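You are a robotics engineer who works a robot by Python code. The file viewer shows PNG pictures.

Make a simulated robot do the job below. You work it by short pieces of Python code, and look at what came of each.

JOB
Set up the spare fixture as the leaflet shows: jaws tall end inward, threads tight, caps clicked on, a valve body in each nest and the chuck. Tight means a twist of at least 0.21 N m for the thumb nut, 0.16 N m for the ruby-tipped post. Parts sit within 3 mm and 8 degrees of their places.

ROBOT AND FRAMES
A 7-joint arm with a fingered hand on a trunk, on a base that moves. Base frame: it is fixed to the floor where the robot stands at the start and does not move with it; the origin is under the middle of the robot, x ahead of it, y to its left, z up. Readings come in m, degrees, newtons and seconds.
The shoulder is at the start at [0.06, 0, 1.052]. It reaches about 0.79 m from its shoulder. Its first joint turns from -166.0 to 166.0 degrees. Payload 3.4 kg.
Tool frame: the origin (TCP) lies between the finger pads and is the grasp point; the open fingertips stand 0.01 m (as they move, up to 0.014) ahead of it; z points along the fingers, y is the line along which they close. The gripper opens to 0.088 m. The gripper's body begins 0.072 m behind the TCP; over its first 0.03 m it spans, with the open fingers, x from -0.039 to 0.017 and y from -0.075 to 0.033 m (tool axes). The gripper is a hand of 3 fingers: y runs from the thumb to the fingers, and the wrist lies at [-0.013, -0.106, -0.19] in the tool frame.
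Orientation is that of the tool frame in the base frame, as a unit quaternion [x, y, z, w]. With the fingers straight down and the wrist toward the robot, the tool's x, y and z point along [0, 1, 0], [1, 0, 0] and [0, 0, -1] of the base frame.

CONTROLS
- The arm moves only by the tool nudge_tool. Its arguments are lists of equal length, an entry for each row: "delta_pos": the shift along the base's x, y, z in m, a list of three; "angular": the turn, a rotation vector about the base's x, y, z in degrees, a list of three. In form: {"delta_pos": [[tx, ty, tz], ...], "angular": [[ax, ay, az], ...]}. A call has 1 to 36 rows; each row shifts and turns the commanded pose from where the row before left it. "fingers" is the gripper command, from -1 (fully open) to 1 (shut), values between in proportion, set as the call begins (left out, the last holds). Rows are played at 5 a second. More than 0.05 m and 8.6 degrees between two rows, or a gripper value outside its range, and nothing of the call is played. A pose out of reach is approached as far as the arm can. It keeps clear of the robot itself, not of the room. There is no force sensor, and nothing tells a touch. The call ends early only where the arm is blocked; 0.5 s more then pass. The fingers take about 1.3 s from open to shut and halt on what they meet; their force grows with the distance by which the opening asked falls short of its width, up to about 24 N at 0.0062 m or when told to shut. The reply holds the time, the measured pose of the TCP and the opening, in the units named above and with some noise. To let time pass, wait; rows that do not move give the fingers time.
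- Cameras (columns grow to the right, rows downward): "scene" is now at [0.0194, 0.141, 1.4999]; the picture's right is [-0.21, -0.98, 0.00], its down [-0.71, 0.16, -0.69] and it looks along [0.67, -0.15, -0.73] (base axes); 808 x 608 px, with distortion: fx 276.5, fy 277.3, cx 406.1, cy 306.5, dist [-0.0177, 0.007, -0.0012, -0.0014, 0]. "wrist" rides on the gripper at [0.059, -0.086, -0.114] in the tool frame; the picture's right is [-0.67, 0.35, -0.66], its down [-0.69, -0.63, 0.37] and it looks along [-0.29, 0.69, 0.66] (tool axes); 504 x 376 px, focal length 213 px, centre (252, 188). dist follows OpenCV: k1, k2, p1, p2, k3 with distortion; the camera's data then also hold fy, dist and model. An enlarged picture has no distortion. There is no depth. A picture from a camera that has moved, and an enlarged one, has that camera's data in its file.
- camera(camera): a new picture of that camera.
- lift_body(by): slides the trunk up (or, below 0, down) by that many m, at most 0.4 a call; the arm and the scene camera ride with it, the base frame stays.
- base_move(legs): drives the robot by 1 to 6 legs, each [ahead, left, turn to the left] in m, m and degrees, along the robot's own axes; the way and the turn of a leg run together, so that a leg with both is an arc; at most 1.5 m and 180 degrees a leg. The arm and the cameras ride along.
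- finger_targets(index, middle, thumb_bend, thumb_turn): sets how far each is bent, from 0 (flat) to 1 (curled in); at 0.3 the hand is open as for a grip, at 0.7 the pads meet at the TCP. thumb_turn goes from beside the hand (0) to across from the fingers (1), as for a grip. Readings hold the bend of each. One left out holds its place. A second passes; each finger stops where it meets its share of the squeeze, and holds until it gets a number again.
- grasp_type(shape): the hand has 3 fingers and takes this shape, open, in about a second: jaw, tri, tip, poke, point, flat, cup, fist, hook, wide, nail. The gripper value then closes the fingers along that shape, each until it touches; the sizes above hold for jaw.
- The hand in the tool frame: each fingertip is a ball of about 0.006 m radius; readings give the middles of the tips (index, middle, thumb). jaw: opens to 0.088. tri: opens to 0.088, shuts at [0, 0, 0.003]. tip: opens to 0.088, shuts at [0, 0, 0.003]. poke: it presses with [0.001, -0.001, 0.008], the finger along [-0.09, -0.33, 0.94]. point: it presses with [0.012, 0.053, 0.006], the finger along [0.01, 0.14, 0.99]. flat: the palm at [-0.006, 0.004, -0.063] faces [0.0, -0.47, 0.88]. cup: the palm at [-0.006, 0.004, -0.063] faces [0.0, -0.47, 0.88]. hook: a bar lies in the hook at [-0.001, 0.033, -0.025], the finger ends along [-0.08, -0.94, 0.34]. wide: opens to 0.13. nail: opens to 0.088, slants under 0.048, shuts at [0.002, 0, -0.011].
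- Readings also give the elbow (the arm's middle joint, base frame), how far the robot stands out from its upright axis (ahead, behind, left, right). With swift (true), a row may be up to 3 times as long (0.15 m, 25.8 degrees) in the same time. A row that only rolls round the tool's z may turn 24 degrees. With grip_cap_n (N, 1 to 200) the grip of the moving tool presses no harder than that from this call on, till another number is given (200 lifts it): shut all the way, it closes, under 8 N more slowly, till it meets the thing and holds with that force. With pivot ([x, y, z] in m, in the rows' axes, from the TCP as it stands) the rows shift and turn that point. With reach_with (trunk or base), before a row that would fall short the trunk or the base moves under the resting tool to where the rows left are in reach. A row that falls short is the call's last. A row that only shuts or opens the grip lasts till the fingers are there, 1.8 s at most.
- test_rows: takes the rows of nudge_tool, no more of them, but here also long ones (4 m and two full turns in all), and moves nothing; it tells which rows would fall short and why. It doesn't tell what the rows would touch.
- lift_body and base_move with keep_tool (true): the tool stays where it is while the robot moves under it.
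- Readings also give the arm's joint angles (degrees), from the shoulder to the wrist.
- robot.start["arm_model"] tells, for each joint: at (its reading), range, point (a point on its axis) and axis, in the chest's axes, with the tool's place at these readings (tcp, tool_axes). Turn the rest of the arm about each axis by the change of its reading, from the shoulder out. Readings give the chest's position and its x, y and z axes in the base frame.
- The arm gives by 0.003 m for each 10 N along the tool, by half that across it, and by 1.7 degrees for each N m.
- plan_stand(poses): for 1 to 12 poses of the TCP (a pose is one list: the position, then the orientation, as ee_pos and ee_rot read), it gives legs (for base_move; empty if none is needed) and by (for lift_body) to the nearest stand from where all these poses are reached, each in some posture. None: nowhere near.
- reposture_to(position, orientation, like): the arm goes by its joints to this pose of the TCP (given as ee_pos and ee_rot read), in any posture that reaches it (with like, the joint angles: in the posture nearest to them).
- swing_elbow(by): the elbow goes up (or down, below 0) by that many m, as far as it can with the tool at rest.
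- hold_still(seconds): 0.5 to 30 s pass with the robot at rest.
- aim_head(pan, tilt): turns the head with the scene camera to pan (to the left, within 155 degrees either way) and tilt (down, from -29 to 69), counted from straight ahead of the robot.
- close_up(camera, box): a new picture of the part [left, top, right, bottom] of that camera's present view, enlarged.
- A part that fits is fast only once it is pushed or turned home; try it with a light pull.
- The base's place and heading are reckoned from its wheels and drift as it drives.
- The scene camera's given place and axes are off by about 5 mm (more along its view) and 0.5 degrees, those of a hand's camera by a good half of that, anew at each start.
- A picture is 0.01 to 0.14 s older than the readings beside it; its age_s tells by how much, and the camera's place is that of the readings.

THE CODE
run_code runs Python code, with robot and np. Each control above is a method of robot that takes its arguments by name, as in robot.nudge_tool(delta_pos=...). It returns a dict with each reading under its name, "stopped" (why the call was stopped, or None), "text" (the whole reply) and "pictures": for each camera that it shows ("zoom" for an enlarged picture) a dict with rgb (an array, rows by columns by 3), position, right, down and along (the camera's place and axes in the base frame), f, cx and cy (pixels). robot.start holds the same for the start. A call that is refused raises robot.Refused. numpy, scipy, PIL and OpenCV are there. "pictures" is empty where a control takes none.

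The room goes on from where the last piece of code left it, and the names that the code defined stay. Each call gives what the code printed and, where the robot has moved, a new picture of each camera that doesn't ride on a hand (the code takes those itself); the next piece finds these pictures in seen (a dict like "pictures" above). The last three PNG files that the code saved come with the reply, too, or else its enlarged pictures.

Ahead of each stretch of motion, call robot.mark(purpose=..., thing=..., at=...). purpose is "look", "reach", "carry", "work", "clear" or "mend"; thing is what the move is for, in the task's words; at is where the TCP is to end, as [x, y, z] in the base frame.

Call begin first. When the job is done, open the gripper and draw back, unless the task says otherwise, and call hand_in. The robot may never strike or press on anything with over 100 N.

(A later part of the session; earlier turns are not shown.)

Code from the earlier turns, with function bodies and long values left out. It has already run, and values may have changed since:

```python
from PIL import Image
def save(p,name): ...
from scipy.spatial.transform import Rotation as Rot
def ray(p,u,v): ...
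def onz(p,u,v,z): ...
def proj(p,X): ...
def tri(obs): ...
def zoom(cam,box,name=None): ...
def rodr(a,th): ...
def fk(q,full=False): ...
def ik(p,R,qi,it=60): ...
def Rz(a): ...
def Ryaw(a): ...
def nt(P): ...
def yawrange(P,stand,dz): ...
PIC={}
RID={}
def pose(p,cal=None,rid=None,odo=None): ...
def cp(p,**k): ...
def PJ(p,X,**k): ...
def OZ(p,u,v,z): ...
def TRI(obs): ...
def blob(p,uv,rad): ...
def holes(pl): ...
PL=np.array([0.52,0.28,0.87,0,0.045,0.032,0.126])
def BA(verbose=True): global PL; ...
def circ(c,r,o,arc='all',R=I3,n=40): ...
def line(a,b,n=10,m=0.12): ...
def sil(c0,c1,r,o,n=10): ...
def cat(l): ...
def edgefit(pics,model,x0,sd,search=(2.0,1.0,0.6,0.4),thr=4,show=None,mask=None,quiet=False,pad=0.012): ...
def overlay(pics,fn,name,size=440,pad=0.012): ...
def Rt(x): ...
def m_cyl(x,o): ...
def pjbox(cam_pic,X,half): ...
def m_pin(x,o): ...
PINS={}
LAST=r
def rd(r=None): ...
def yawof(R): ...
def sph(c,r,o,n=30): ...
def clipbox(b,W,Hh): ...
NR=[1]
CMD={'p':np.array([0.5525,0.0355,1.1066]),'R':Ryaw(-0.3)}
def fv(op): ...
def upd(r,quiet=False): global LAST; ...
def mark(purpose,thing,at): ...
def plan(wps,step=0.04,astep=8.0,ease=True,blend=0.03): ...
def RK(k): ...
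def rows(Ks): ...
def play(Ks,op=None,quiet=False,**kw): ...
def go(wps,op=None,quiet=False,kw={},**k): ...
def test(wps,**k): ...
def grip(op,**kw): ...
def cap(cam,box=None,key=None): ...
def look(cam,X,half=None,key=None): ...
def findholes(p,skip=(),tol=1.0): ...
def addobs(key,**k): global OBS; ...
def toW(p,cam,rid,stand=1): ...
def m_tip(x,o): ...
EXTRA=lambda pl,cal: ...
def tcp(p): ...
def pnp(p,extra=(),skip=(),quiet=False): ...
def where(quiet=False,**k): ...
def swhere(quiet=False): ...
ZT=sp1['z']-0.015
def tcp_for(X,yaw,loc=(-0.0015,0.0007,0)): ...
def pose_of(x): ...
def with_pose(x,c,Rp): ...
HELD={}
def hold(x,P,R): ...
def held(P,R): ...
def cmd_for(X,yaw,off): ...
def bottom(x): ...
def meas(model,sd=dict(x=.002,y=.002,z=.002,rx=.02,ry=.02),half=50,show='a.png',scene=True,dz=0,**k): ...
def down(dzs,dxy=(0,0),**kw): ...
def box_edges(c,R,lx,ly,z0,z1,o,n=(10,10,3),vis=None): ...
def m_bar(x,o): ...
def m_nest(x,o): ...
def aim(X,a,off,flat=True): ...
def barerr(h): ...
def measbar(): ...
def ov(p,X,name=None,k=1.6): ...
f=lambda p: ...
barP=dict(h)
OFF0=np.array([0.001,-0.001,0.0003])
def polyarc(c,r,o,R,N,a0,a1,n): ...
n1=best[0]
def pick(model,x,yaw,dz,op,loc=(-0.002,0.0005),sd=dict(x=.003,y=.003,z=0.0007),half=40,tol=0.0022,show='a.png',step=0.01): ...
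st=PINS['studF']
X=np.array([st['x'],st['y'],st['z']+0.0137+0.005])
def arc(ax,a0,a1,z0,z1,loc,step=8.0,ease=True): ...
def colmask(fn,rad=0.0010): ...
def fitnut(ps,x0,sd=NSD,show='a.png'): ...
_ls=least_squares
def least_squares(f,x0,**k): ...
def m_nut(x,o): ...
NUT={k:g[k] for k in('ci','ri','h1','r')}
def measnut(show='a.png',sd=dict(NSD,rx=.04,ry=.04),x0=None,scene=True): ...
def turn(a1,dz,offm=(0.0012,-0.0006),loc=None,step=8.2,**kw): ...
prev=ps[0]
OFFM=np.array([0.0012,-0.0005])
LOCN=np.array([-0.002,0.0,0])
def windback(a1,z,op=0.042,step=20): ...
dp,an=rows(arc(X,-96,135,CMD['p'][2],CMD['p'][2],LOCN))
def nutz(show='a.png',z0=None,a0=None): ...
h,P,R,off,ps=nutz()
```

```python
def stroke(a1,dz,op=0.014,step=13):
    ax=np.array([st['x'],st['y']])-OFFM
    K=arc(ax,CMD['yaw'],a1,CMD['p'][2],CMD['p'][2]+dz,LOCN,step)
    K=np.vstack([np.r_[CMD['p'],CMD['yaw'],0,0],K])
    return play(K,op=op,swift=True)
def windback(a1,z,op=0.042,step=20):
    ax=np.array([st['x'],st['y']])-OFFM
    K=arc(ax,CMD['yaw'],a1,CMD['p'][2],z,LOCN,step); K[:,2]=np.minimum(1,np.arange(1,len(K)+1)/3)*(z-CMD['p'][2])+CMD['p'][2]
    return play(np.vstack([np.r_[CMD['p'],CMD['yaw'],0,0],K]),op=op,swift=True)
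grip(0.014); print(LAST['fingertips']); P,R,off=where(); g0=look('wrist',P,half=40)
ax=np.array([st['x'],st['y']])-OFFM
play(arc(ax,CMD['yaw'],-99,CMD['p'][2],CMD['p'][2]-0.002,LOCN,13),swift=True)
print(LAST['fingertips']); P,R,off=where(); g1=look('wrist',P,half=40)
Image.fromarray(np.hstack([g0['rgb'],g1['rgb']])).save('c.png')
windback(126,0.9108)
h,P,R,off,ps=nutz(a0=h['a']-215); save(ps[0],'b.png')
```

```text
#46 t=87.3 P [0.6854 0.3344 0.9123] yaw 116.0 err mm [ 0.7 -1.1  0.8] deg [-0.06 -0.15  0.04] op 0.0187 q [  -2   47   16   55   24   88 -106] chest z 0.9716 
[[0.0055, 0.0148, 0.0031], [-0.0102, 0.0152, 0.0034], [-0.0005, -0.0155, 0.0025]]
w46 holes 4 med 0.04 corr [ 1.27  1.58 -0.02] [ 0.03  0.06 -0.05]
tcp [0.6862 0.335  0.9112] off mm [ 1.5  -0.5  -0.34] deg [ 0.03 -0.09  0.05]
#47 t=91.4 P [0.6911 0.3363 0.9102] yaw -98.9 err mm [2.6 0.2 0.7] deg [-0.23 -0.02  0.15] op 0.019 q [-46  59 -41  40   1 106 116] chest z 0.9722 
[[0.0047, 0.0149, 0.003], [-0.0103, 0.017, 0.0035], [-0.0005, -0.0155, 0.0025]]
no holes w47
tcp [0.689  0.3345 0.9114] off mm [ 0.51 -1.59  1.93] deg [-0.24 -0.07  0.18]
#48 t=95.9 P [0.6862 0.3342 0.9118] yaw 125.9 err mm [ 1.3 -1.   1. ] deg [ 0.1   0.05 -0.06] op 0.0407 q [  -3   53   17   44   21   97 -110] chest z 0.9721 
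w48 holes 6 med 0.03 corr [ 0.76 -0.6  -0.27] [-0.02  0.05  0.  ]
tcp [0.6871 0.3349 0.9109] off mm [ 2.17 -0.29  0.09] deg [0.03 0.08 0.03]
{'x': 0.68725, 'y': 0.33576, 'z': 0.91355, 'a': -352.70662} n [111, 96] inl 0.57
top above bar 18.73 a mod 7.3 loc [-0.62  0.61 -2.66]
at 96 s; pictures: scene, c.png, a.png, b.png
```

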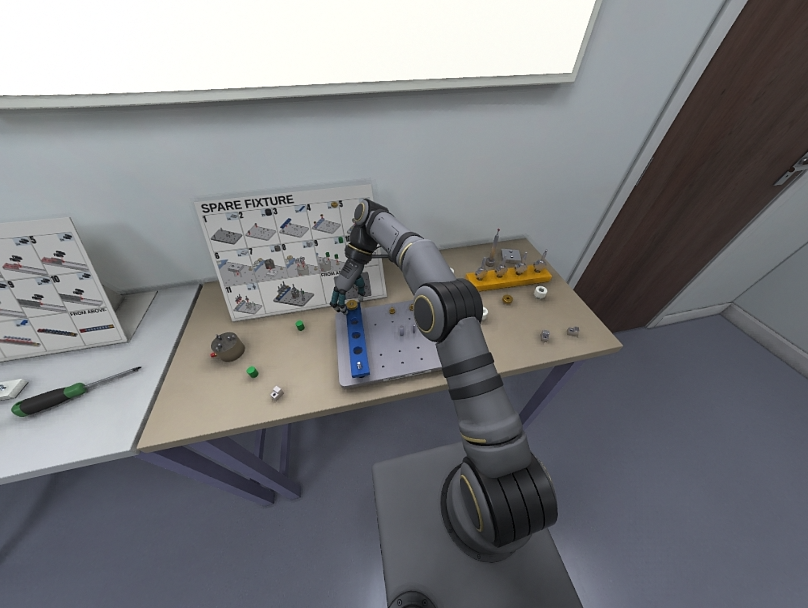

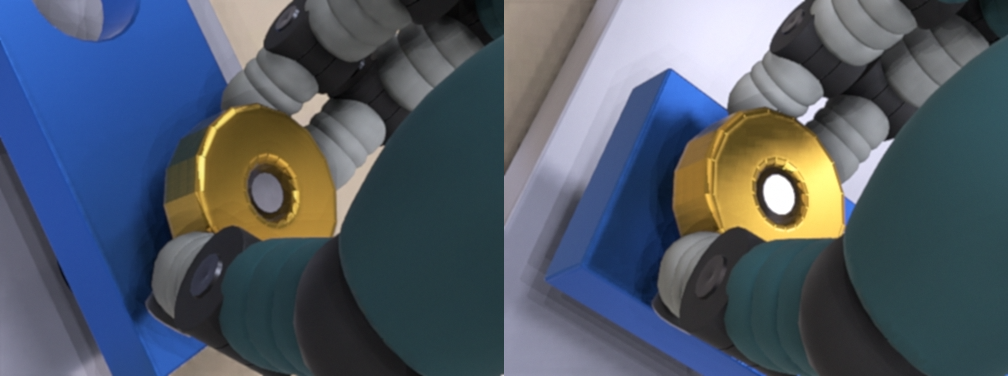

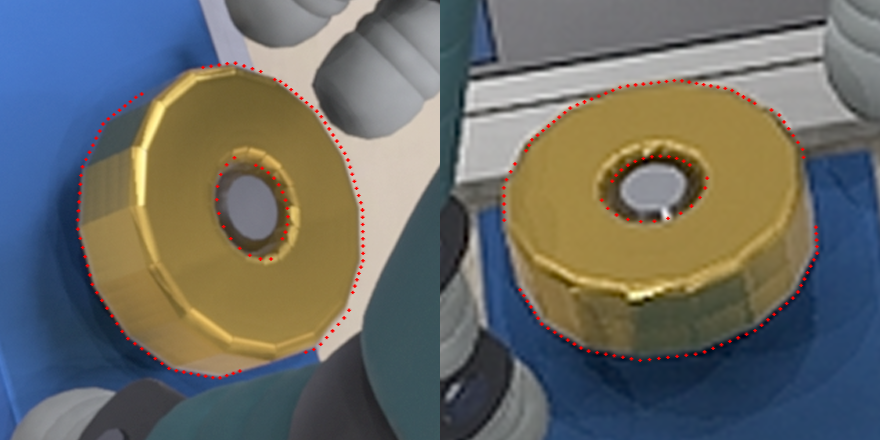

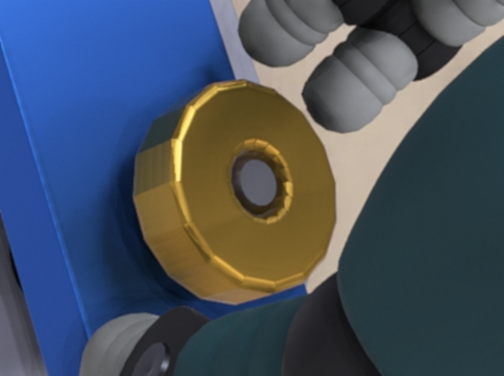

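```python
HIST=[(h['z'],h['a'])]
def cycle(aend,aback,op=0.015,ztop_goal=None):
    global h,P,R,off,ps
    a0=CMD['yaw']; dz=-0.00125*(a0-aend)/360
    stroke(aend,dz-0.0005,op=op)
    windback(aback,h['z']+dz-0.0025)
    zp,ap=h['z'],h['a']
    h,P,R,off,ps=nutz(a0=ap-(a0-aend),z0=zp+dz)
    print('   gain %.2f mm (exp %.2f), turned %.1f of %.1f'%((zp-h['z'])*1e3,-dz*1e3,ap-h['a'],a0-aend)); HIST.append((h['z'],h['a']))
    return (zp-h['z'])/-dz
for i in range(4):
    g=cycle(-100,128)
    if g<0.6 or h['z']-barP['z']<0.0152: break
save(ps[0],'b.png')
```

```text
#49 t=101.1 P [0.6896 0.3352 0.9101] yaw -100.3 err mm [ 1.  -0.8  0.6] deg [-0.23 -0.02 -0.3 ] op 0.0191 q [-46  60 -41  39   2 107 117] chest z 0.9716 
#50 t=105.5 P [0.6849 0.3352 0.9116] yaw 128.0 err mm [-0.1  0.1  1.3] deg [0.   0.   0.03] op 0.0413 q [  -4   54   18   42   20   99 -111] chest z 0.9716 
w50 holes 6 med 0.04 corr [ 0.38  0.69 -0.67] [-0.04  0.13 -0.02]
tcp [0.6866 0.335  0.9106] off mm [ 1.64 -0.19  0.38] deg [0.   0.15 0.03]
{'x': 0.68717, 'y': 0.33571, 'z': 0.91255, 'a': -575.93599} n [108, 86] inl 0.57
top above bar 17.72 a mod 9.1 loc [-0.9   0.25 -1.9 ]
   gain 1.01 mm (exp 0.78), turned 223.2 of 226.0
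#51 t=110.9 P [0.691  0.3359 0.9105] yaw -100.2 err mm [ 2.5 -0.1  1.5] deg [-0.01  0.11 -0.16] op 0.0191 q [-45  60 -40  39   1 107 117] chest z 0.9721 
#52 t=115.6 P [0.6857 0.3353 0.91  ] yaw 127.9 err mm [0.7 0.2 0.7] deg [ 0.    0.   -0.08] op 0.0412 q [  -4   54   17   43   21   98 -112] chest z 0.9722 
w52 holes 6 med 0.03 corr [ 1.03 -0.65 -0.24] [-0.04  0.06  0.09]
tcp [0.6861 0.3353 0.9085] off mm [ 1.11  0.16 -0.71] deg [-0.01  0.05 -0.02]
{'x': 0.68725, 'y': 0.33584, 'z': 0.91188, 'a': -794.0279} n [107, 91] inl 0.66
top above bar 17.06 a mod 16.0 loc [-1.25 -0.3  -3.33]
   gain 0.67 mm (exp 0.79), turned 218.1 of 228.0
#53 t=120.8 P [0.6897 0.3365 0.9093] yaw -100.4 err mm [1.2 0.5 1.3] deg [-0.25  0.21 -0.41] op 0.0197 q [-45  60 -40  39   1 107 117] chest z 0.9732 
#54 t=125.3 P [0.6855 0.335  0.9074] yaw 127.9 err mm [ 0.5 -0.1 -1.2] deg [ 0.06 -0.1  -0.08] op 0.0421 q [  -4   54   16   44   21   98 -112] chest z 0.9717 
w54 holes 6 med 0.02 corr [1.27 0.81 0.62] [-0.03  0.08  0.11]
tcp [0.6858 0.3349 0.9073] off mm [ 0.78 -0.29 -1.3 ] deg [ 0.08  0.07 -0.02]
{'x': 0.68729, 'y': 0.33576, 'z': 0.91107, 'a': -1028.53918} n [95, 87] inl 0.64
top above bar 16.25 a mod 6.5 loc [-1.77 -0.23 -3.79]
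   gain 0.80 mm (exp 0.79), turned 234.5 of 228.0
#55 t=130.6 P [0.6907 0.3357 0.9072] yaw -100.5 err mm [ 2.2 -0.3 -0.1] deg [-0.34 -0.03 -0.52] op 0.0195 q [-45  60 -40  39   1 107 117] chest z 0.9715 
#56 t=135.1 P [0.6851 0.335  0.9082] yaw 127.8 err mm [ 0.1 -0.1  0.4] deg [ 0.15  0.21 -0.2 ] op 0.0425 q [  -4   54   18   44   20   98 -112] chest z 0.9712 
w56 holes 6 med 0.02 corr [-0.49  0.05 -0.64] [-0.04  0.02 -0.01]
tcp [0.686  0.3351 0.9075] off mm [ 1.05 -0.02 -0.31] deg [ 0.32  0.26 -0.15]
{'x': 0.68721, 'y': 0.33575, 'z': 0.91023, 'a': -1258.58112} n [98, 83] inl 0.59
top above bar 15.41 a mod 1.4 loc [-1.33 -0.22 -2.76]
   gain 0.84 mm (exp 0.79), turned 230.0 of 228.0
at 135 s; pictures: scene, a.png, b.png
```

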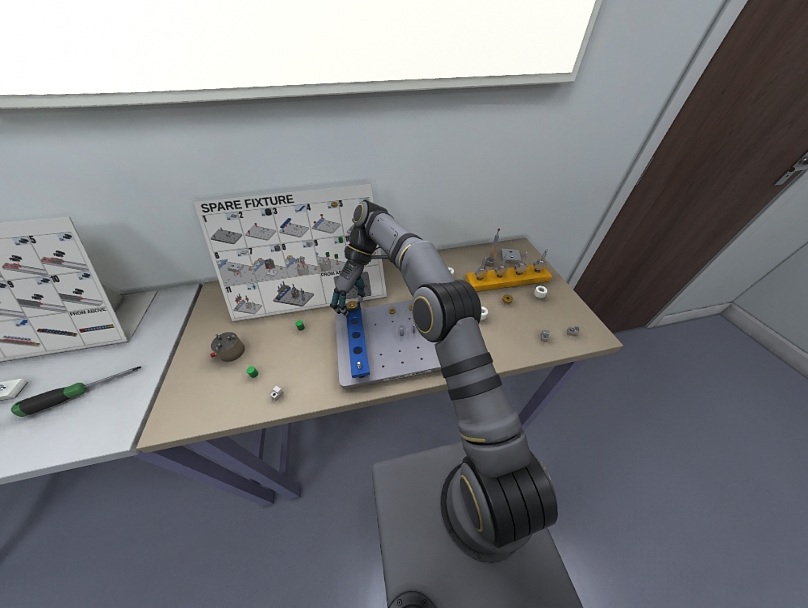

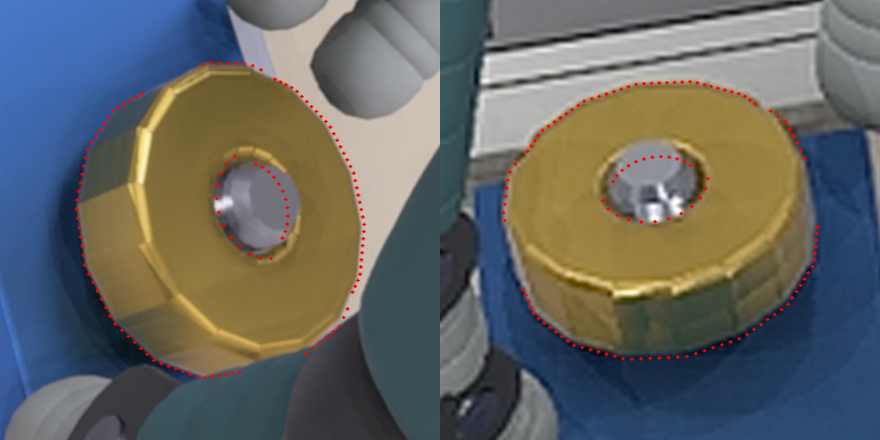

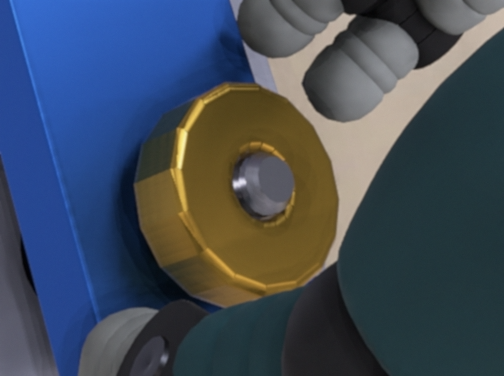

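```python
NUT['r']=0.0139; h['r']=0.0139
def snapnut(a0):
    P,R,off=where(True); p=look('wrist',P,half=36)
    x=dict(h,x=st['x'],y=st['y'],rx=0,ry=0,a=a0)
    x=fitnut([p],x,dict(x=.001,y=.001,z=.001,a=8),None)
    w=np.degrees(Rot.from_matrix(R@CMD['R'].T).as_rotvec())
    print('  hand %.1f nut %.1f rel %.1f | twist lag %.2f'%(yawof(R),x['a'],(x['a']-yawof(R))%22.5,w[2]),'op',LAST['opening'],LAST['fingertips']); return p,x,yawof(R)
def watched(angles,op=0.012,step=10):
    grip(op); p,x,y=snapnut(h['a']); ims=[p['rgb']]
    ax=np.array([st['x'],st['y']])-OFFM
    for a1 in angles:
        da=CMD['yaw']-a1
        play(arc(ax,CMD['yaw'],a1,CMD['p'][2],CMD['p'][2]-0.00125*da/360,LOCN,step),swift=step>8.4)
        p,x,y=snapnut(x['a']-da); ims.append(p['rgb'])
    Image.fromarray(np.hstack(ims)).save('c.png'); return x
x=watched([14,-100],step=13)
zp=h['z']; windback(128,h['z']-0.0008-0.0020); h,P,R,off,ps=nutz(a0=x['a'],z0=zp-0.0008); print('gain',(zp-h['z'])*1e3)
```

```text
#57 t=136.6 P [0.685  0.3343 0.9074] yaw 127.4 err mm [ 0.  -0.8 -0.4] deg [ 0.25  0.27 -0.55] op 0.0203 q [  -4   54   18   44   20   98 -112] chest z 0.9712 
{'x': 0.68708, 'y': 0.33613, 'z': 0.90963, 'a': -1257.64463} n [69] inl 0.78
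  hand 127.7 nut -1257.6 rel 9.7 | twist lag -0.31 op 0.0203 [[0.0032, 0.0149, 0.0031], [-0.0093, 0.0159, 0.0016], [0.0012, -0.0168, 0.002]]
#58 t=139.1 P [0.6877 0.3394 0.9077] yaw 13.7 err mm [1.7 1.1 0.3] deg [-0.32 -0.35 -0.34] op 0.0212 q [-34  14 -14 105  -4  24  11] chest z 0.972 
{'x': 0.68768, 'y': 0.33535, 'z': 0.90907, 'a': -1363.13274} n [72] inl 0.83
  hand 13.7 nut -1363.1 rel 18.2 | twist lag -0.33 op 0.0212 [[0.0054, 0.0139, 0.002], [-0.01, 0.0164, 0.0021], [-0.0015, -0.0168, 0.0014]]
#59 t=141.7 P [0.6923 0.3366 0.9071] yaw -99.7 err mm [3.7 0.6 0.1] deg [-0.68 -0.17  0.32] op 0.0186 q [-46  60 -40  39   1 106 117] chest z 0.9719 
{'x': 0.68689, 'y': 0.33504, 'z': 0.90941, 'a': -1468.47244} n [85] inl 0.61
  hand -99.7 nut -1468.5 rel 3.7 | twist lag 0.29 op 0.0186 [[0.0058, 0.0127, 0.003], [-0.009, 0.0186, 0.0028], [-0.0059, -0.0147, 0.0013]]
#60 t=146.2 P [0.6869 0.3376 0.9077] yaw 127.7 err mm [2.  2.4 0.3] deg [ 0.26  0.01 -0.33] op 0.0425 q [  -3   54   20   44   19   98 -111] chest z 0.9727 
w60 holes 6 med 0.04 corr [ 0.04  1.57 -0.09] [ 0.    0.2  -0.04]
tcp [0.6861 0.3361 0.9065] off mm [ 1.18  0.94 -0.9 ] deg [ 0.16  0.21 -0.31]
{'x': 0.68725, 'y': 0.33565, 'z': 0.90974, 'a': -1468.53358} n [91, 83] inl 0.71
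top above bar 14.92 a mod 16.5 loc [-0.6  -1.   -3.21]
gain 0.49071912761244896
at 146 s; pictures: scene, c.png, a.png
```

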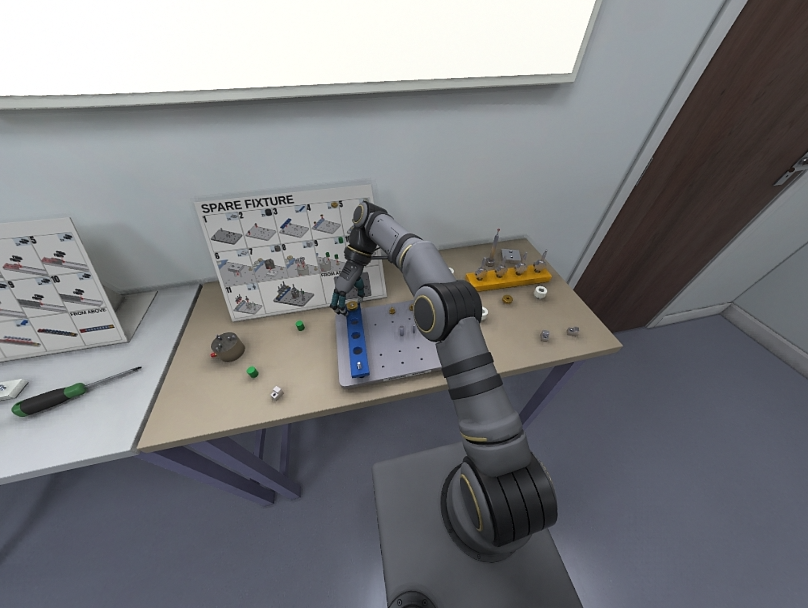

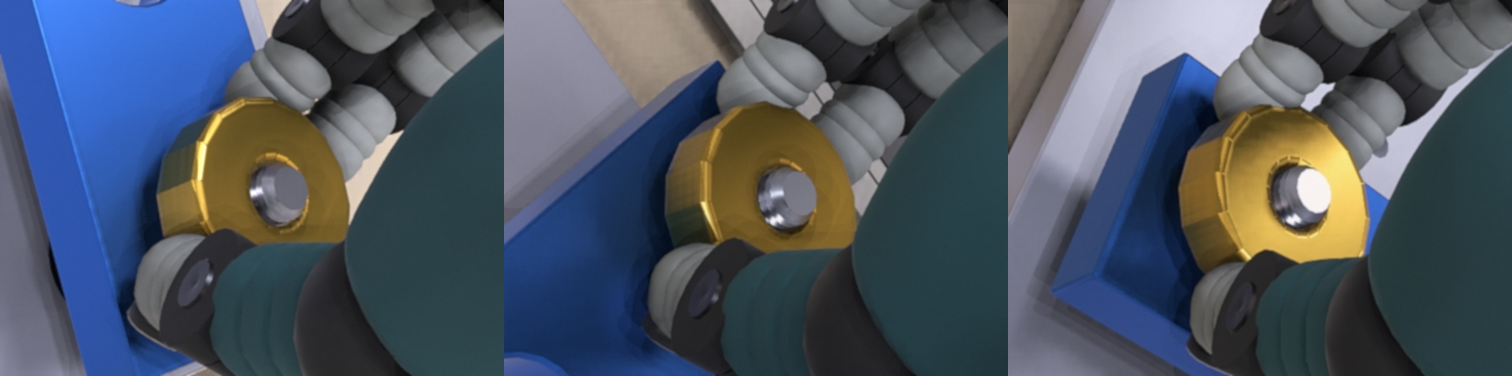

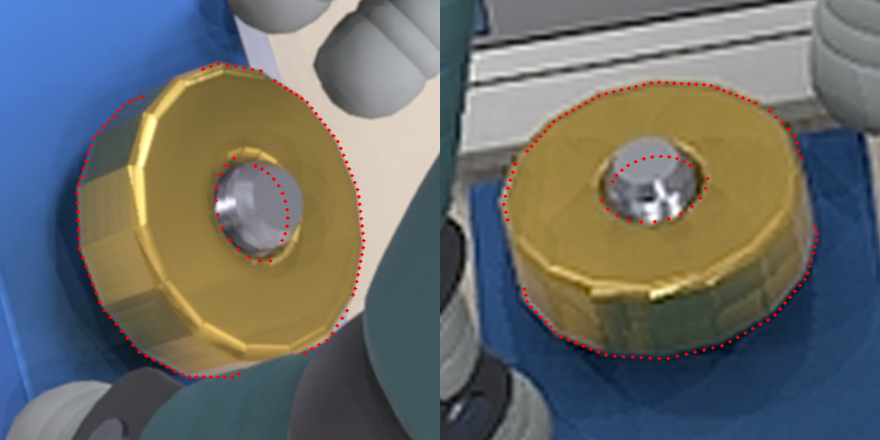

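```python
grip(0.008); p,x,y=snapnut(h['a']); ims=[p['rgb']]
ax=np.array([st['x'],st['y']])-OFFM
for a1 in(116,104,92):
    play(arc(ax,CMD['yaw'],a1,CMD['p'][2],CMD['p'][2],LOCN,6,ease=False))
    p,x,y=snapnut(x['a']); ims.append(p['rgb'])
Image.fromarray(np.vstack([np.hstack(ims[:2]),np.hstack(ims[2:])])).save('c.png')
```

```text
#61 t=147.6 P [0.6864 0.3358 0.9068] yaw 127.7 err mm [ 1.4  0.6 -0.6] deg [ 0.26  0.01 -0.31] op 0.0178 q [  -3   54   20   44   18   98 -111] chest z 0.9727 
{'x': 0.68713, 'y': 0.33582, 'z': 0.90944, 'a': -1468.89271} n [74] inl 0.86
  hand 127.8 nut -1468.9 rel 0.8 | twist lag -0.17 op 0.0178 [[0.0045, 0.0147, 0.0029], [-0.0106, 0.0133, 0.0029], [-0.0001, -0.0171, 0.0022]]
#62 t=148.7 P [0.6853 0.3356 0.9059] yaw 115.7 err mm [ 0.5  0.1 -1.5] deg [ 0.06  0.15 -0.31] op 0.0175 q [  -2   47   16   56   25   87 -106] chest z 0.9726 
{'x': 0.68716, 'y': 0.33575, 'z': 0.90958, 'a': -1468.27752} n [74] inl 0.84
  hand 115.8 nut -1468.3 rel 13.4 | twist lag -0.15 op 0.0175 [[0.0047, 0.0147, 0.0034], [-0.0098, 0.0147, 0.0028], [-0.0051, -0.0164, 0.0016]]
#63 t=149.7 P [0.6845 0.3365 0.9061] yaw 104.1 err mm [-0.1  0.6 -1.3] deg [0.15 0.29 0.11] op 0.0169 q [   0   41   15   66   28   78 -100] chest z 0.9726 
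{'x': 0.68719, 'y': 0.33594, 'z': 0.9095, 'a': -1468.63589} n [74] inl 0.92
  hand 104.2 nut -1468.6 rel 2.2 | twist lag 0.16 op 0.0169 [[0.0061, 0.0129, 0.003], [-0.0091, 0.0156, 0.0028], [-0.0073, -0.0171, 0.0021]]
#64 t=150.8 P [0.6831 0.3429 0.9068] yaw 92.1 err mm [-1.4  6.6 -0.6] deg [0.29 0.29 0.14] op 0.0093 q [  0  35  14  76  32  68 -93] chest z 0.9721 
{'x': 0.68763, 'y': 0.33499, 'z': 0.91045, 'a': -1468.58017} n [35] inl 0.89
  hand 92.2 nut -1468.6 rel 14.2 | twist lag 0.22 op 0.0093 [[-0.0003, 0.0047, 0.0012], [-0.0096, 0.0083, 0.0021], [0.0089, 0.008, -0.0077]]
at 151 s; pictures: scene, c.png
```

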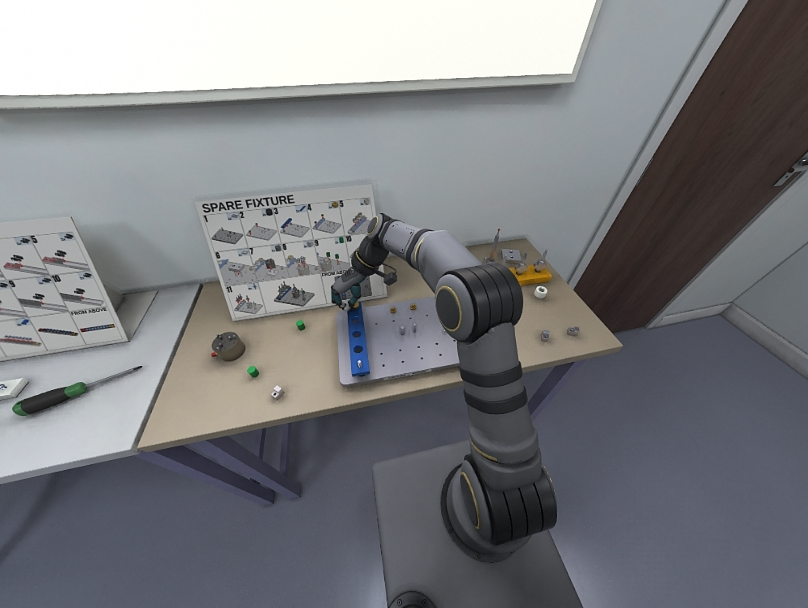

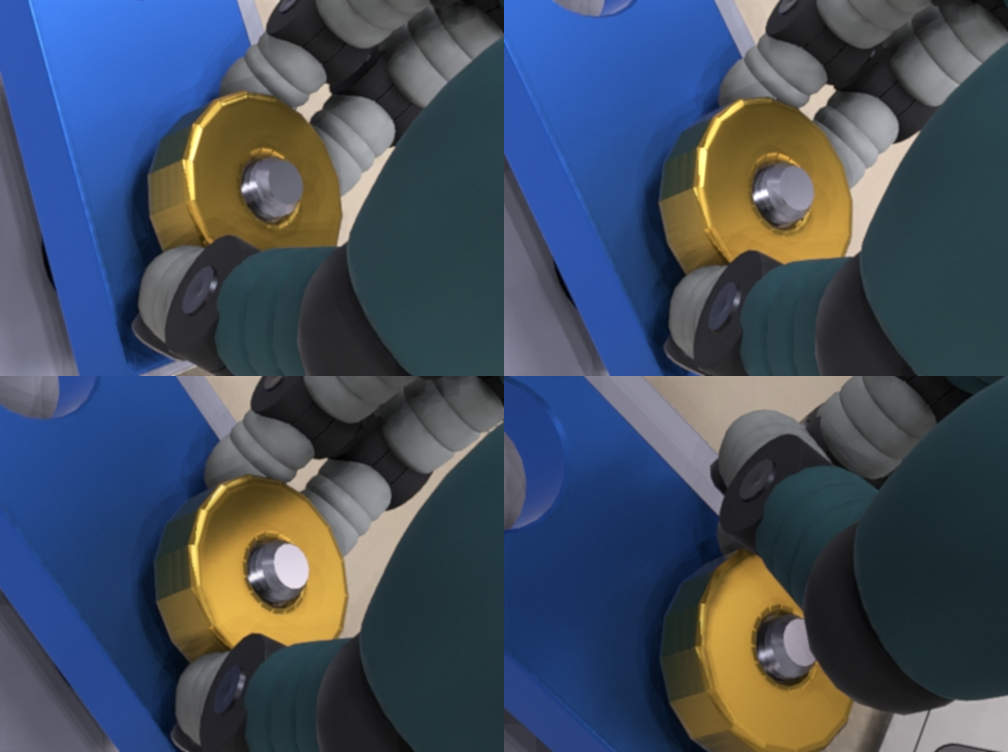

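```python
print(LAST['text'])
s=swhere(); save(s,'a.png'); save(look('scene',[st['x'],st['y'],0.91],half=25),'b.png'); Image.fromarray(cap('wrist')['rgb']).resize((1008,752),Image.BICUBIC).save('c.png')
hs=findholes(s); RID.pop(s['rid'],None)
print({i:np.round((OZ(s,*uv,PL[2])-holes(PL)[i])[:2]*1e3,2) for i,uv in hs.items()})
```

```text
time_s: 150.8
ee_pos: [0.7584, 0.0952, 0.9068]
ee_rot: [0.151, 0.989, 0.003, -0.002]
opening: 0.0093
shape: jaw
bend: [0.71, 0.69, 0.74, 0.98]
fingertips: [[-0.0003, 0.0047, 0.0012], [-0.0096, 0.0083, 0.0021], [0.0089, 0.008, -0.0077]]
joint angles: [0.2, 34.6, 14.1, 75.9, 31.6, 67.6, -92.8]
elbow: [0.4359, 0.0213, 1.169]
joints allow a turn about the tool's z of: [70.0, -50.0]
trunk travel left (down, up): [-0.445, 0.145]
robot x, y, heading: [0.2121, 0.0921, -19.9]
stands out: [0.567, 0.275, 0.274, 0.281]
chest position: [0.2123, 0.0967, 0.9721]
chest axes: [[0.9411, -0.3383, 0.0006], [0.3383, 0.9411, -0.0018], [0.0001, 0.0019, 1.0]]
head pan, tilt: [-12.3, 46.7]
s64 holes 12 med 0.04 corr [-2.56 -4.31  0.19] [ 0.04 -0.    0.68]
{0: array([ 2.19, -0.07]), 1: array([ 1.66, -0.02]), 2: array([ 1.12, -0.02]), 3: array([0.64, 0.01]), 5: array([ 2.18, -0.44]), 6: array([ 1.62, -0.38]), 7: array([ 1.13, -0.41]), 8: array([ 0.61, -0.41]), 10: array([ 2.05, -1.56]), 11: array([ 1.56, -1.5 ]), 12: array([ 1.08, -1.54]), 13: array([ 0.61, -1.53])}
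at 151 s; pictures: a.png, b.png, c.png
```

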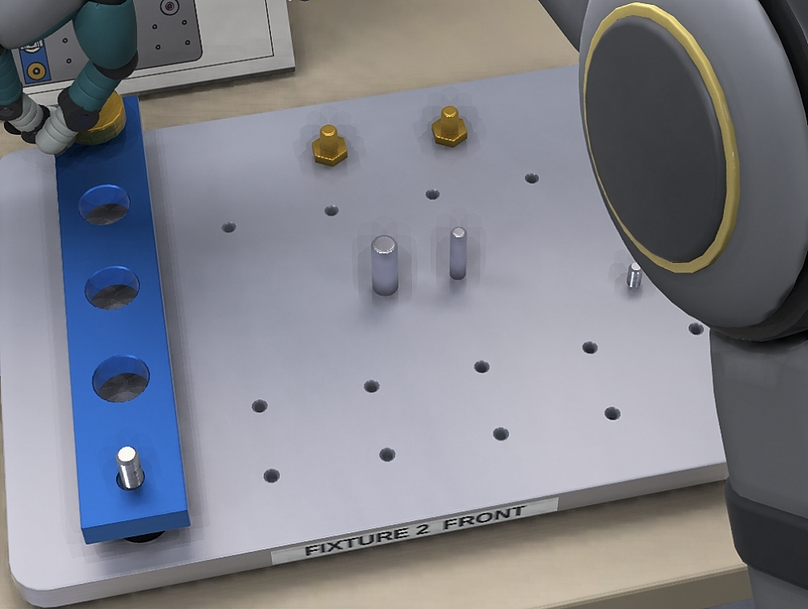

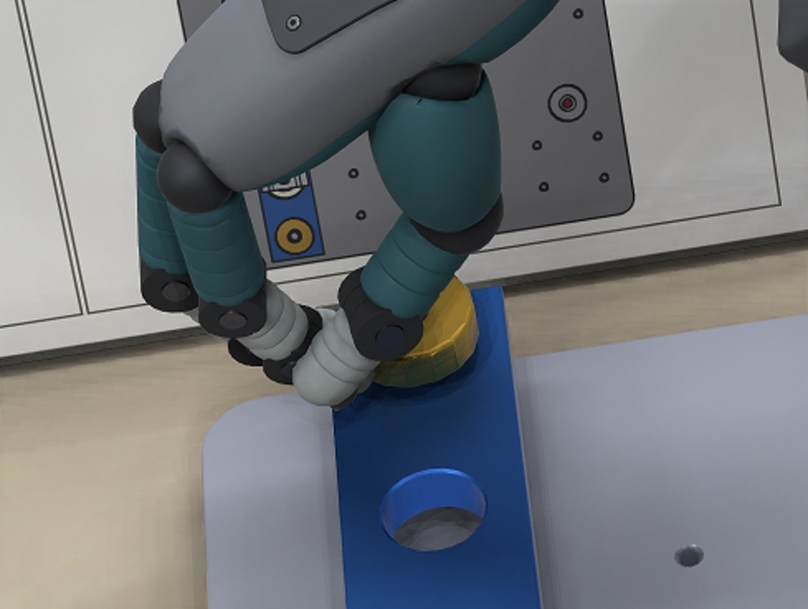

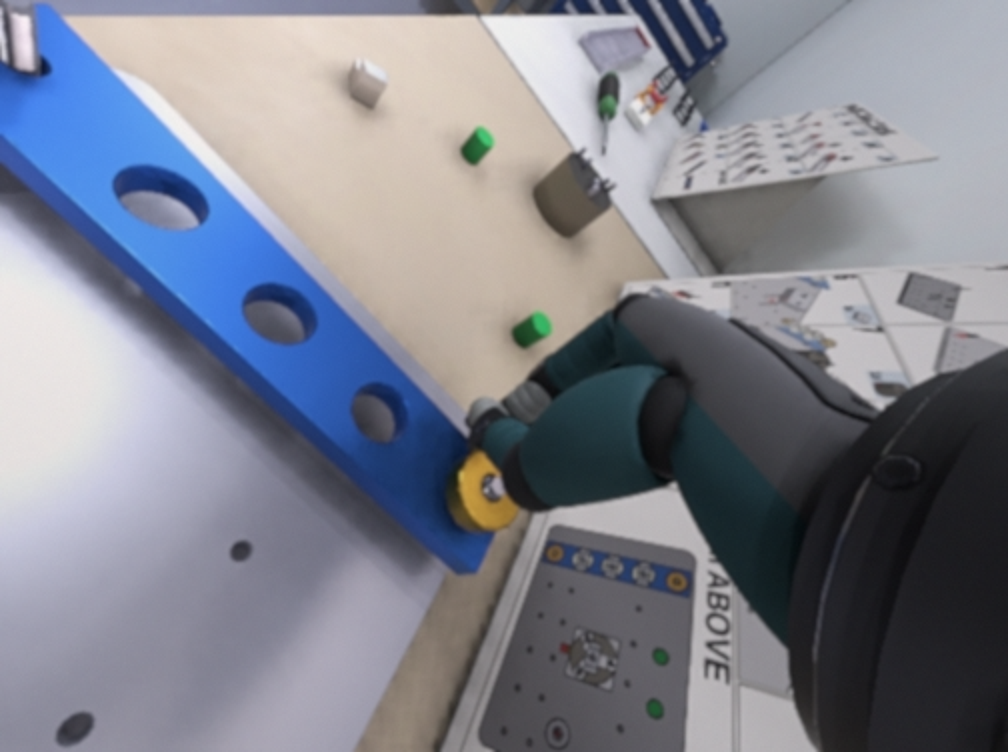

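```python
mark('clear','thumb nut',CMD['p']+[0,0,0.03])
p0=CMD['p']+[0,0.003,0]
play(np.array([np.r_[p0+[0,0,dz],92,0,0] for dz in(0,0.001,0.005,0.013,0.024,0.034)]),grip_cap_n=2)
print(LAST['fingertips'])
s=look('scene',[0.59,0.22,0.867]); save(s,'a.png')
c=OZ(cap('scene'),507,298,ZT+0.014); ps2=look('scene',c); save(ps2,'b.png')
```

```text
#65 t=152.7 P [0.6865 0.3396 0.9403] yaw 91.8 err mm [ 2.   0.3 -1.1] deg [ 0.11  0.02 -0.22] op 0.0073 q [  0  33  14  71  30  72 -89] chest z 0.972 
[[0.0052, 0.0097, 0.004], [-0.009, 0.0097, 0.0027], [-0.0011, -0.0114, 0.0028]]
at 153 s; pictures: scene, a.png, b.png
```

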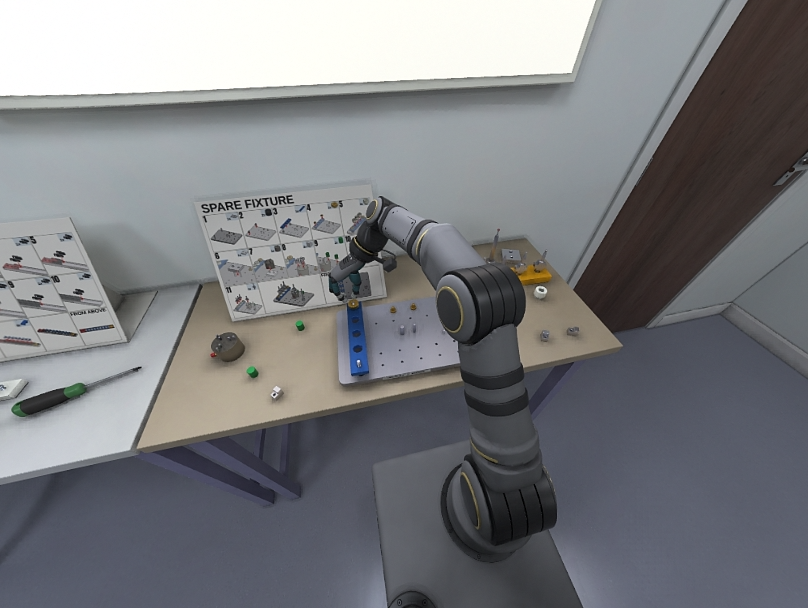

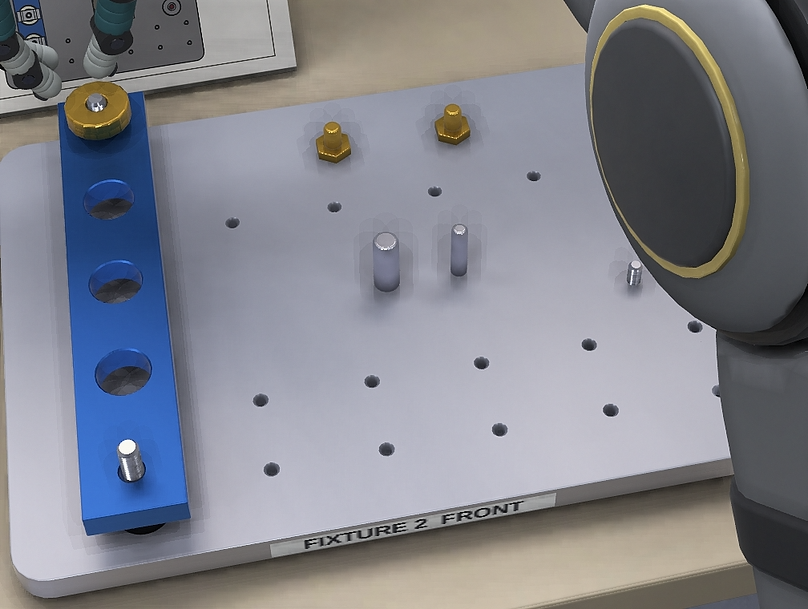

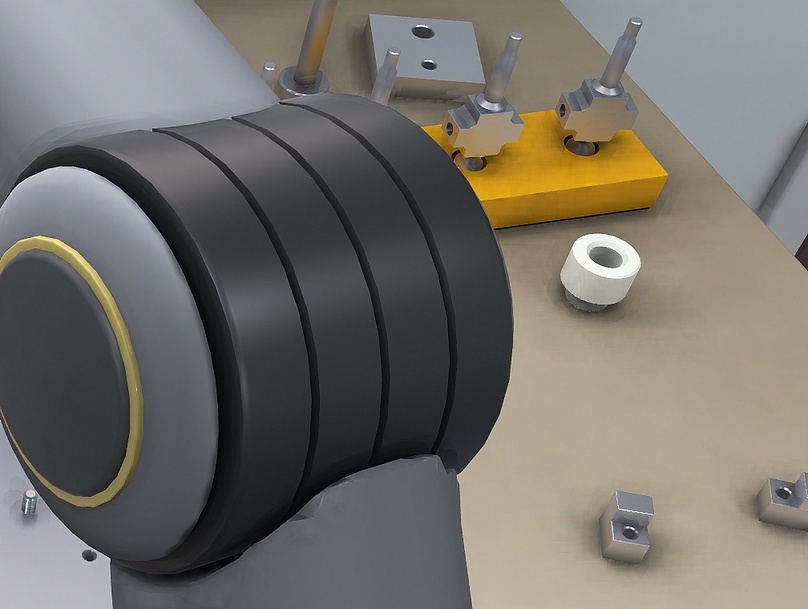

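```python
PL0=PL.copy(); PINS0={k:dict(v) for k,v in PINS.items()}; bar0=dict(barP)
SRID=np.array([-0.00033,0.00005,0.00008,0,0,0])
def onplate(X):
    X=np.array(X,float); return Rz(PL[3]-PL0[3])@(X-PL0[:3])+PL[:3]
def moved(x):
    c=onplate([x['x'],x['y'],x['z']]); return dict(x,x=c[0],y=c[1],z=c[2],a=x.get('a',0)+PL[3]-PL0[3])
def replate(s=None,quiet=False):
    global PL,PINS,barP
    s=s or look('scene',[0.59,0.22,0.867]); RID[s['rid']]=SRID.copy(); old=PL.copy()
    for it in range(3):
        hs=findholes(s)
        if len(hs)<3: print('too few holes'); return s
        def f(v):
            pl=PL.copy(); pl[[0,1,3]]=v; return (PJ(s,holes(pl)[list(hs)])-np.array(list(hs.values()))).ravel()/0.2
        so=_ls(f,PL[[0,1,3]],x_scale=[.001,.001,.3],loss='soft_l1'); PL=PL.copy(); PL[[0,1,3]]=so.x
    PINS={k:moved(v) for k,v in PINS0.items()}; barP=moved(bar0)
    if not quiet: print('plate moved mm',np.round((PL-old)[:2]*1e3,2),'deg %.2f'%(PL[3]-old[3]),'holes',len(hs),'med res %.2f'%(np.median(np.abs(so.fun))*.2),'total',np.round((PL-PL0)[:2]*1e3,1),'%.2f'%(PL[3]-PL0[3]))
    return s
PL=PL.copy(); PL[0]+=0.005; PL[1]-=0.0005; PL[3]-=1.3
s=replate(s)
st=PINS['studN']
g=edgefit([s],m_pin,dict(st,zb=barP['z']),dict(x=.001,y=.001),search=(1,.6,.4),show='a.png',pad=0.006); print(st)
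c=OZ(PIC['s6_right'],*PJ(PIC['s6_right'],OZ(PIC['s1_right'],362,395,0.864)),0.864)
nut2=edgefit([PIC['s6_right'],PIC['s1_right']],m_nut,dict(n1,**NUT,x=c[0],y=c[1],z=0.8645),dict(x=.003,y=.003,z=.002,a=8),search=(3,2,1,.6),show='b.png')
save(PIC['s6_right'],'c.png')
```

```text
plate moved mm [-1.22  0.58] deg 0.05 holes 12 med res 0.04 total [3.8 0.1] -1.25
{'x': 0.51648, 'y': 0.33735} n [64] inl 0.69
{'x': np.float64(0.5163947044132897), 'y': np.float64(0.3373499050039063), 'z': np.float64(0.9121264442172449), 'r': np.float64(0.0037311237851635945), 'zb': np.float64(0.8676238326244674), 'a': np.float64(-1.2464649603987215)}
{'x': 0.65746, 'y': -0.09253, 'z': 0.86416, 'a': 2.53216} n [126, 126] inl 0.92
at 153 s; pictures: a.png, b.png, c.png
```

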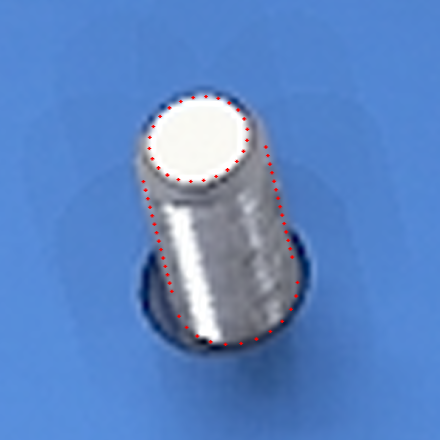

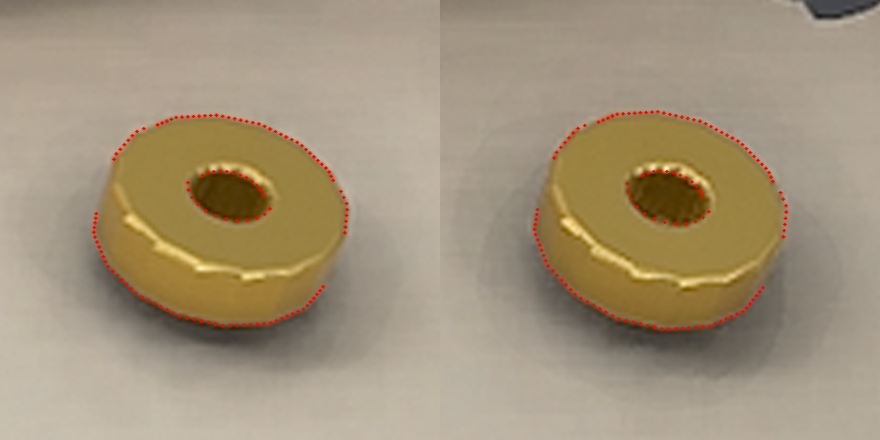

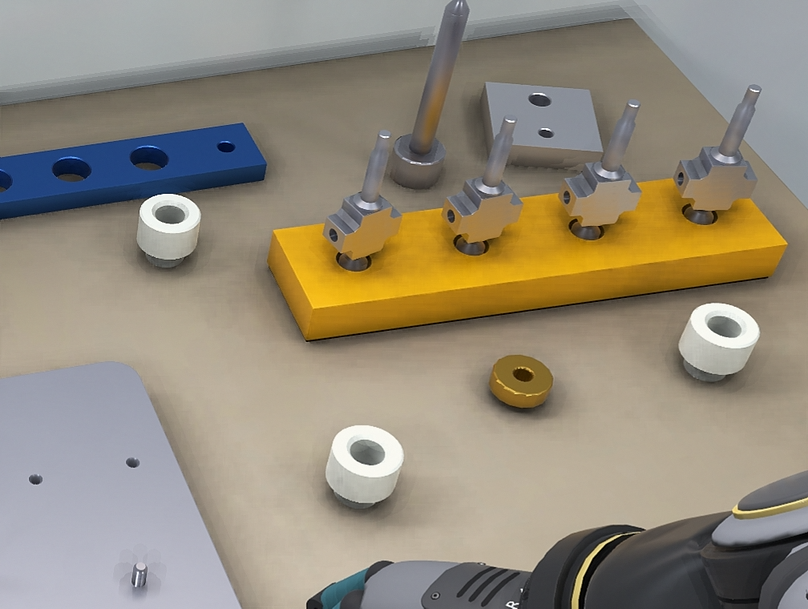

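```python
p6=PIC['s6_right']
print('rack front bottom',OZ(p6,308,341,ZT),OZ(p6,771,279,ZT))
print('rack top corner',TRI([(p6,310,308),(PIC['s1_right'],168,331)]))
VT=[TRI([(p6,*a),(PIC['s1_right'],*b)]) for a,b in[((386,133),(233,174)),((511,119),(330,162)),((634,103),(464,146))]]; print(VT)
for uv in[(355,260),(472,244),(587,229),(700,214)]: print(OZ(p6,*uv,0.872))
tg=tcp_for([nut2['x'],nut2['y'],nut2['z']-0.0015],5,(-0.002,0.0005,0))
mark('reach','second thumb nut',tg)
go([([0.63,0.15,0.955],50),(tg-OFF0+[-0.012,0.02,0.075],9),(tg-OFF0+[0,0,0.022],5)],op=0.046,kw=dict(grip_cap_n=200),step=0.045,blend=0.04)
P,R,off=where()
p=look('wrist',[nut2['x'],nut2['y'],0.858],half=36)
n2=edgefit([p],m_nut,nut2,dict(x=.003,y=.003,z=.0005,a=8),search=(3,2,1,.5),show='a.png'); save(PIC['w%d'%NR[0]],'b.png')
```

```text
rack front bottom [ 0.7144 -0.0099  0.8501] [ 0.7029 -0.2578  0.8501]
rack top corner (array([ 0.7181, -0.0098,  0.8689]), [0.0007, 0.0007])
[(array([ 0.7403, -0.0401,  0.953 ]), [0.0004, 0.0004]), (array([ 0.7025, -0.0709,  0.9846]), [0.0044, 0.0044]), (array([ 0.7266, -0.1564,  0.9599]), [0.0001, 0.0001])]
[ 0.7432 -0.0427  0.872 ]
[ 0.741  -0.1049  0.872 ]
[ 0.7383 -0.1668  0.872 ]
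[ 0.7358 -0.2289  0.872 ]
#66 t=155.9 P [ 0.6558 -0.0878  0.8849] yaw 5.1 err mm [0.  1.8 0.5] deg [0.   0.   0.12] op 0.0458 q [ 32  24 -10  96  46  42 -75] chest z 0.972 
no holes w66
tcp [ 0.6559 -0.0908  0.8844] off mm [ 0.16 -1.25  0.08] deg [ 0.02  0.16 -0.02]
{'x': 0.656, 'y': -0.0932, 'z': 0.86406, 'a': 2.41158} n [118] inl 0.77
at 156 s; pictures: scene, a.png, b.png
```

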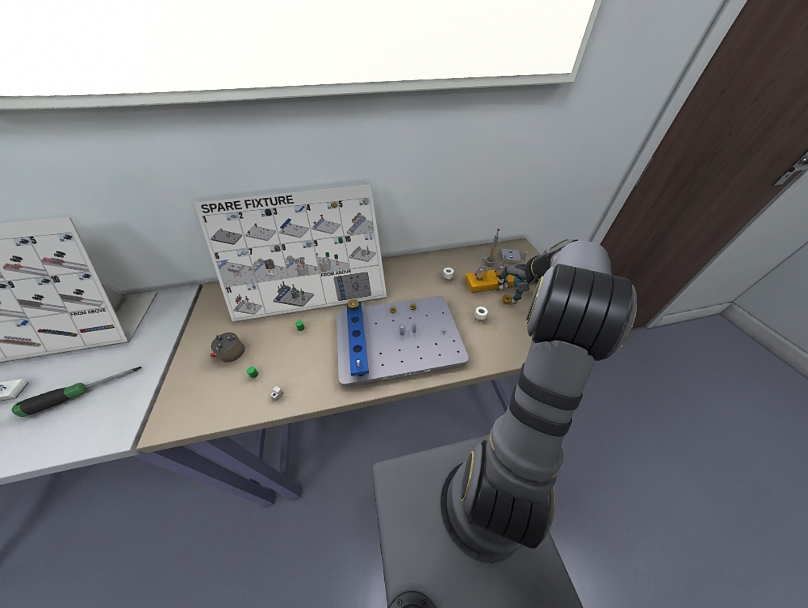

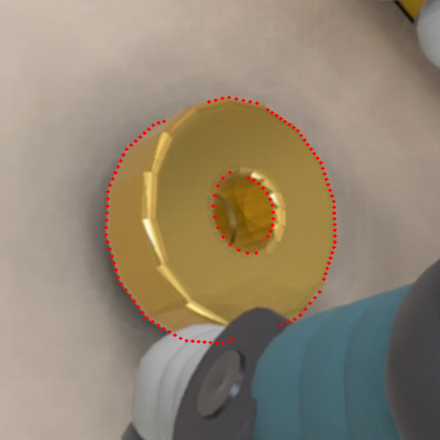

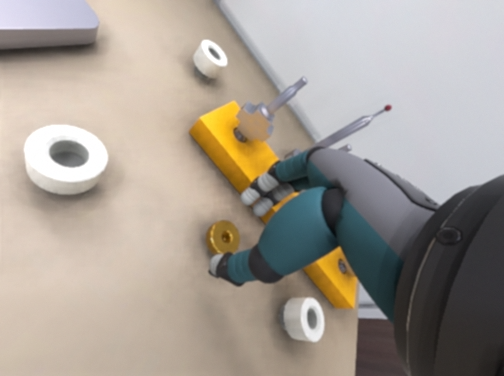

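```python
h=pick(m_nut,n2,5,-0.0015,0.0165,sd=dict(x=.003,y=.003,z=0.0007,a=8))
X=np.array([st['x'],st['y'],0.93])
for top,end in[(180,-150),(165,-150)]:
    K=np.vstack([np.r_[CMD['p']+[0,0,0.08],5,0,0],np.r_[0.56,0.15,0.95,70,0,0],np.r_[X,top-30,0,0],np.r_[X,top,0,0]]+[np.r_[X-[0,0,0.02],a,0,0] for a in np.arange(top-15,end-1,-15)])
    dp,an=rows(K); print(top,[int(k[3]) for k in K],robot.test_rows(delta_pos=dp,angular=an)['text'])
```

```text
#67 t=157.2 P [ 0.6564 -0.0896  0.8631] yaw 5.1 err mm [1.2 0.4 1.6] deg [-0.1   0.06  0.12] op 0.0458 q [ 33  26  -8  98  49  39 -79] chest z 0.972 
no holes w67
tcp [ 0.6553 -0.0921  0.8628] off mm [ 0.11 -2.08  1.33] deg [-0.14  0.07 -0.02]
{'x': 0.65628, 'y': -0.09323, 'z': 0.86453, 'a': 2.09179} n [126] inl 0.80
loc [-1.2345  0.896  -1.7049]
#68 t=158.6 P [ 0.6564 -0.0895  0.863 ] yaw 5.1 err mm [1.3 0.5 1.5] deg [-0.1   0.06  0.12] op 0.0209 q [ 33  26  -8  98  49  39 -79] chest z 0.972 
[[0.0052, 0.0161, 0.0024], [-0.009, 0.0171, 0.0028], [-0.0001, -0.0162, 0.0022]]
{'x': 0.6578, 'y': -0.09452, 'z': 0.86339, 'a': 0.60021} n [101] inl 0.71
in hand mm [-2.72  2.17 -0.67]
180 [5, 70, 150, 180, 165, 150, 135, 120, 105, 90, 75, 60, 45, 30, 15, 0, -15, -30, -45, -60, -75, -90, -105, -120, -135, -150] every row is in reach
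fingertips at the last pose, as now bent (base frame): [[0.585, 0.138, 0.907], [0.582, 0.151, 0.907], [0.616, 0.148, 0.908]]
165 [5, 70, 135, 165, 150, 135, 120, 105, 90, 75, 60, 45, 30, 15, 0, -15, -30, -45, -60, -75, -90, -105, -120, -135, -150] every row is in reach
fingertips at the last pose, as now bent (base frame): [[0.585, 0.138, 0.907], [0.582, 0.151, 0.907], [0.616, 0.148, 0.908]]
at 159 s; pictures: scene, a.png
```

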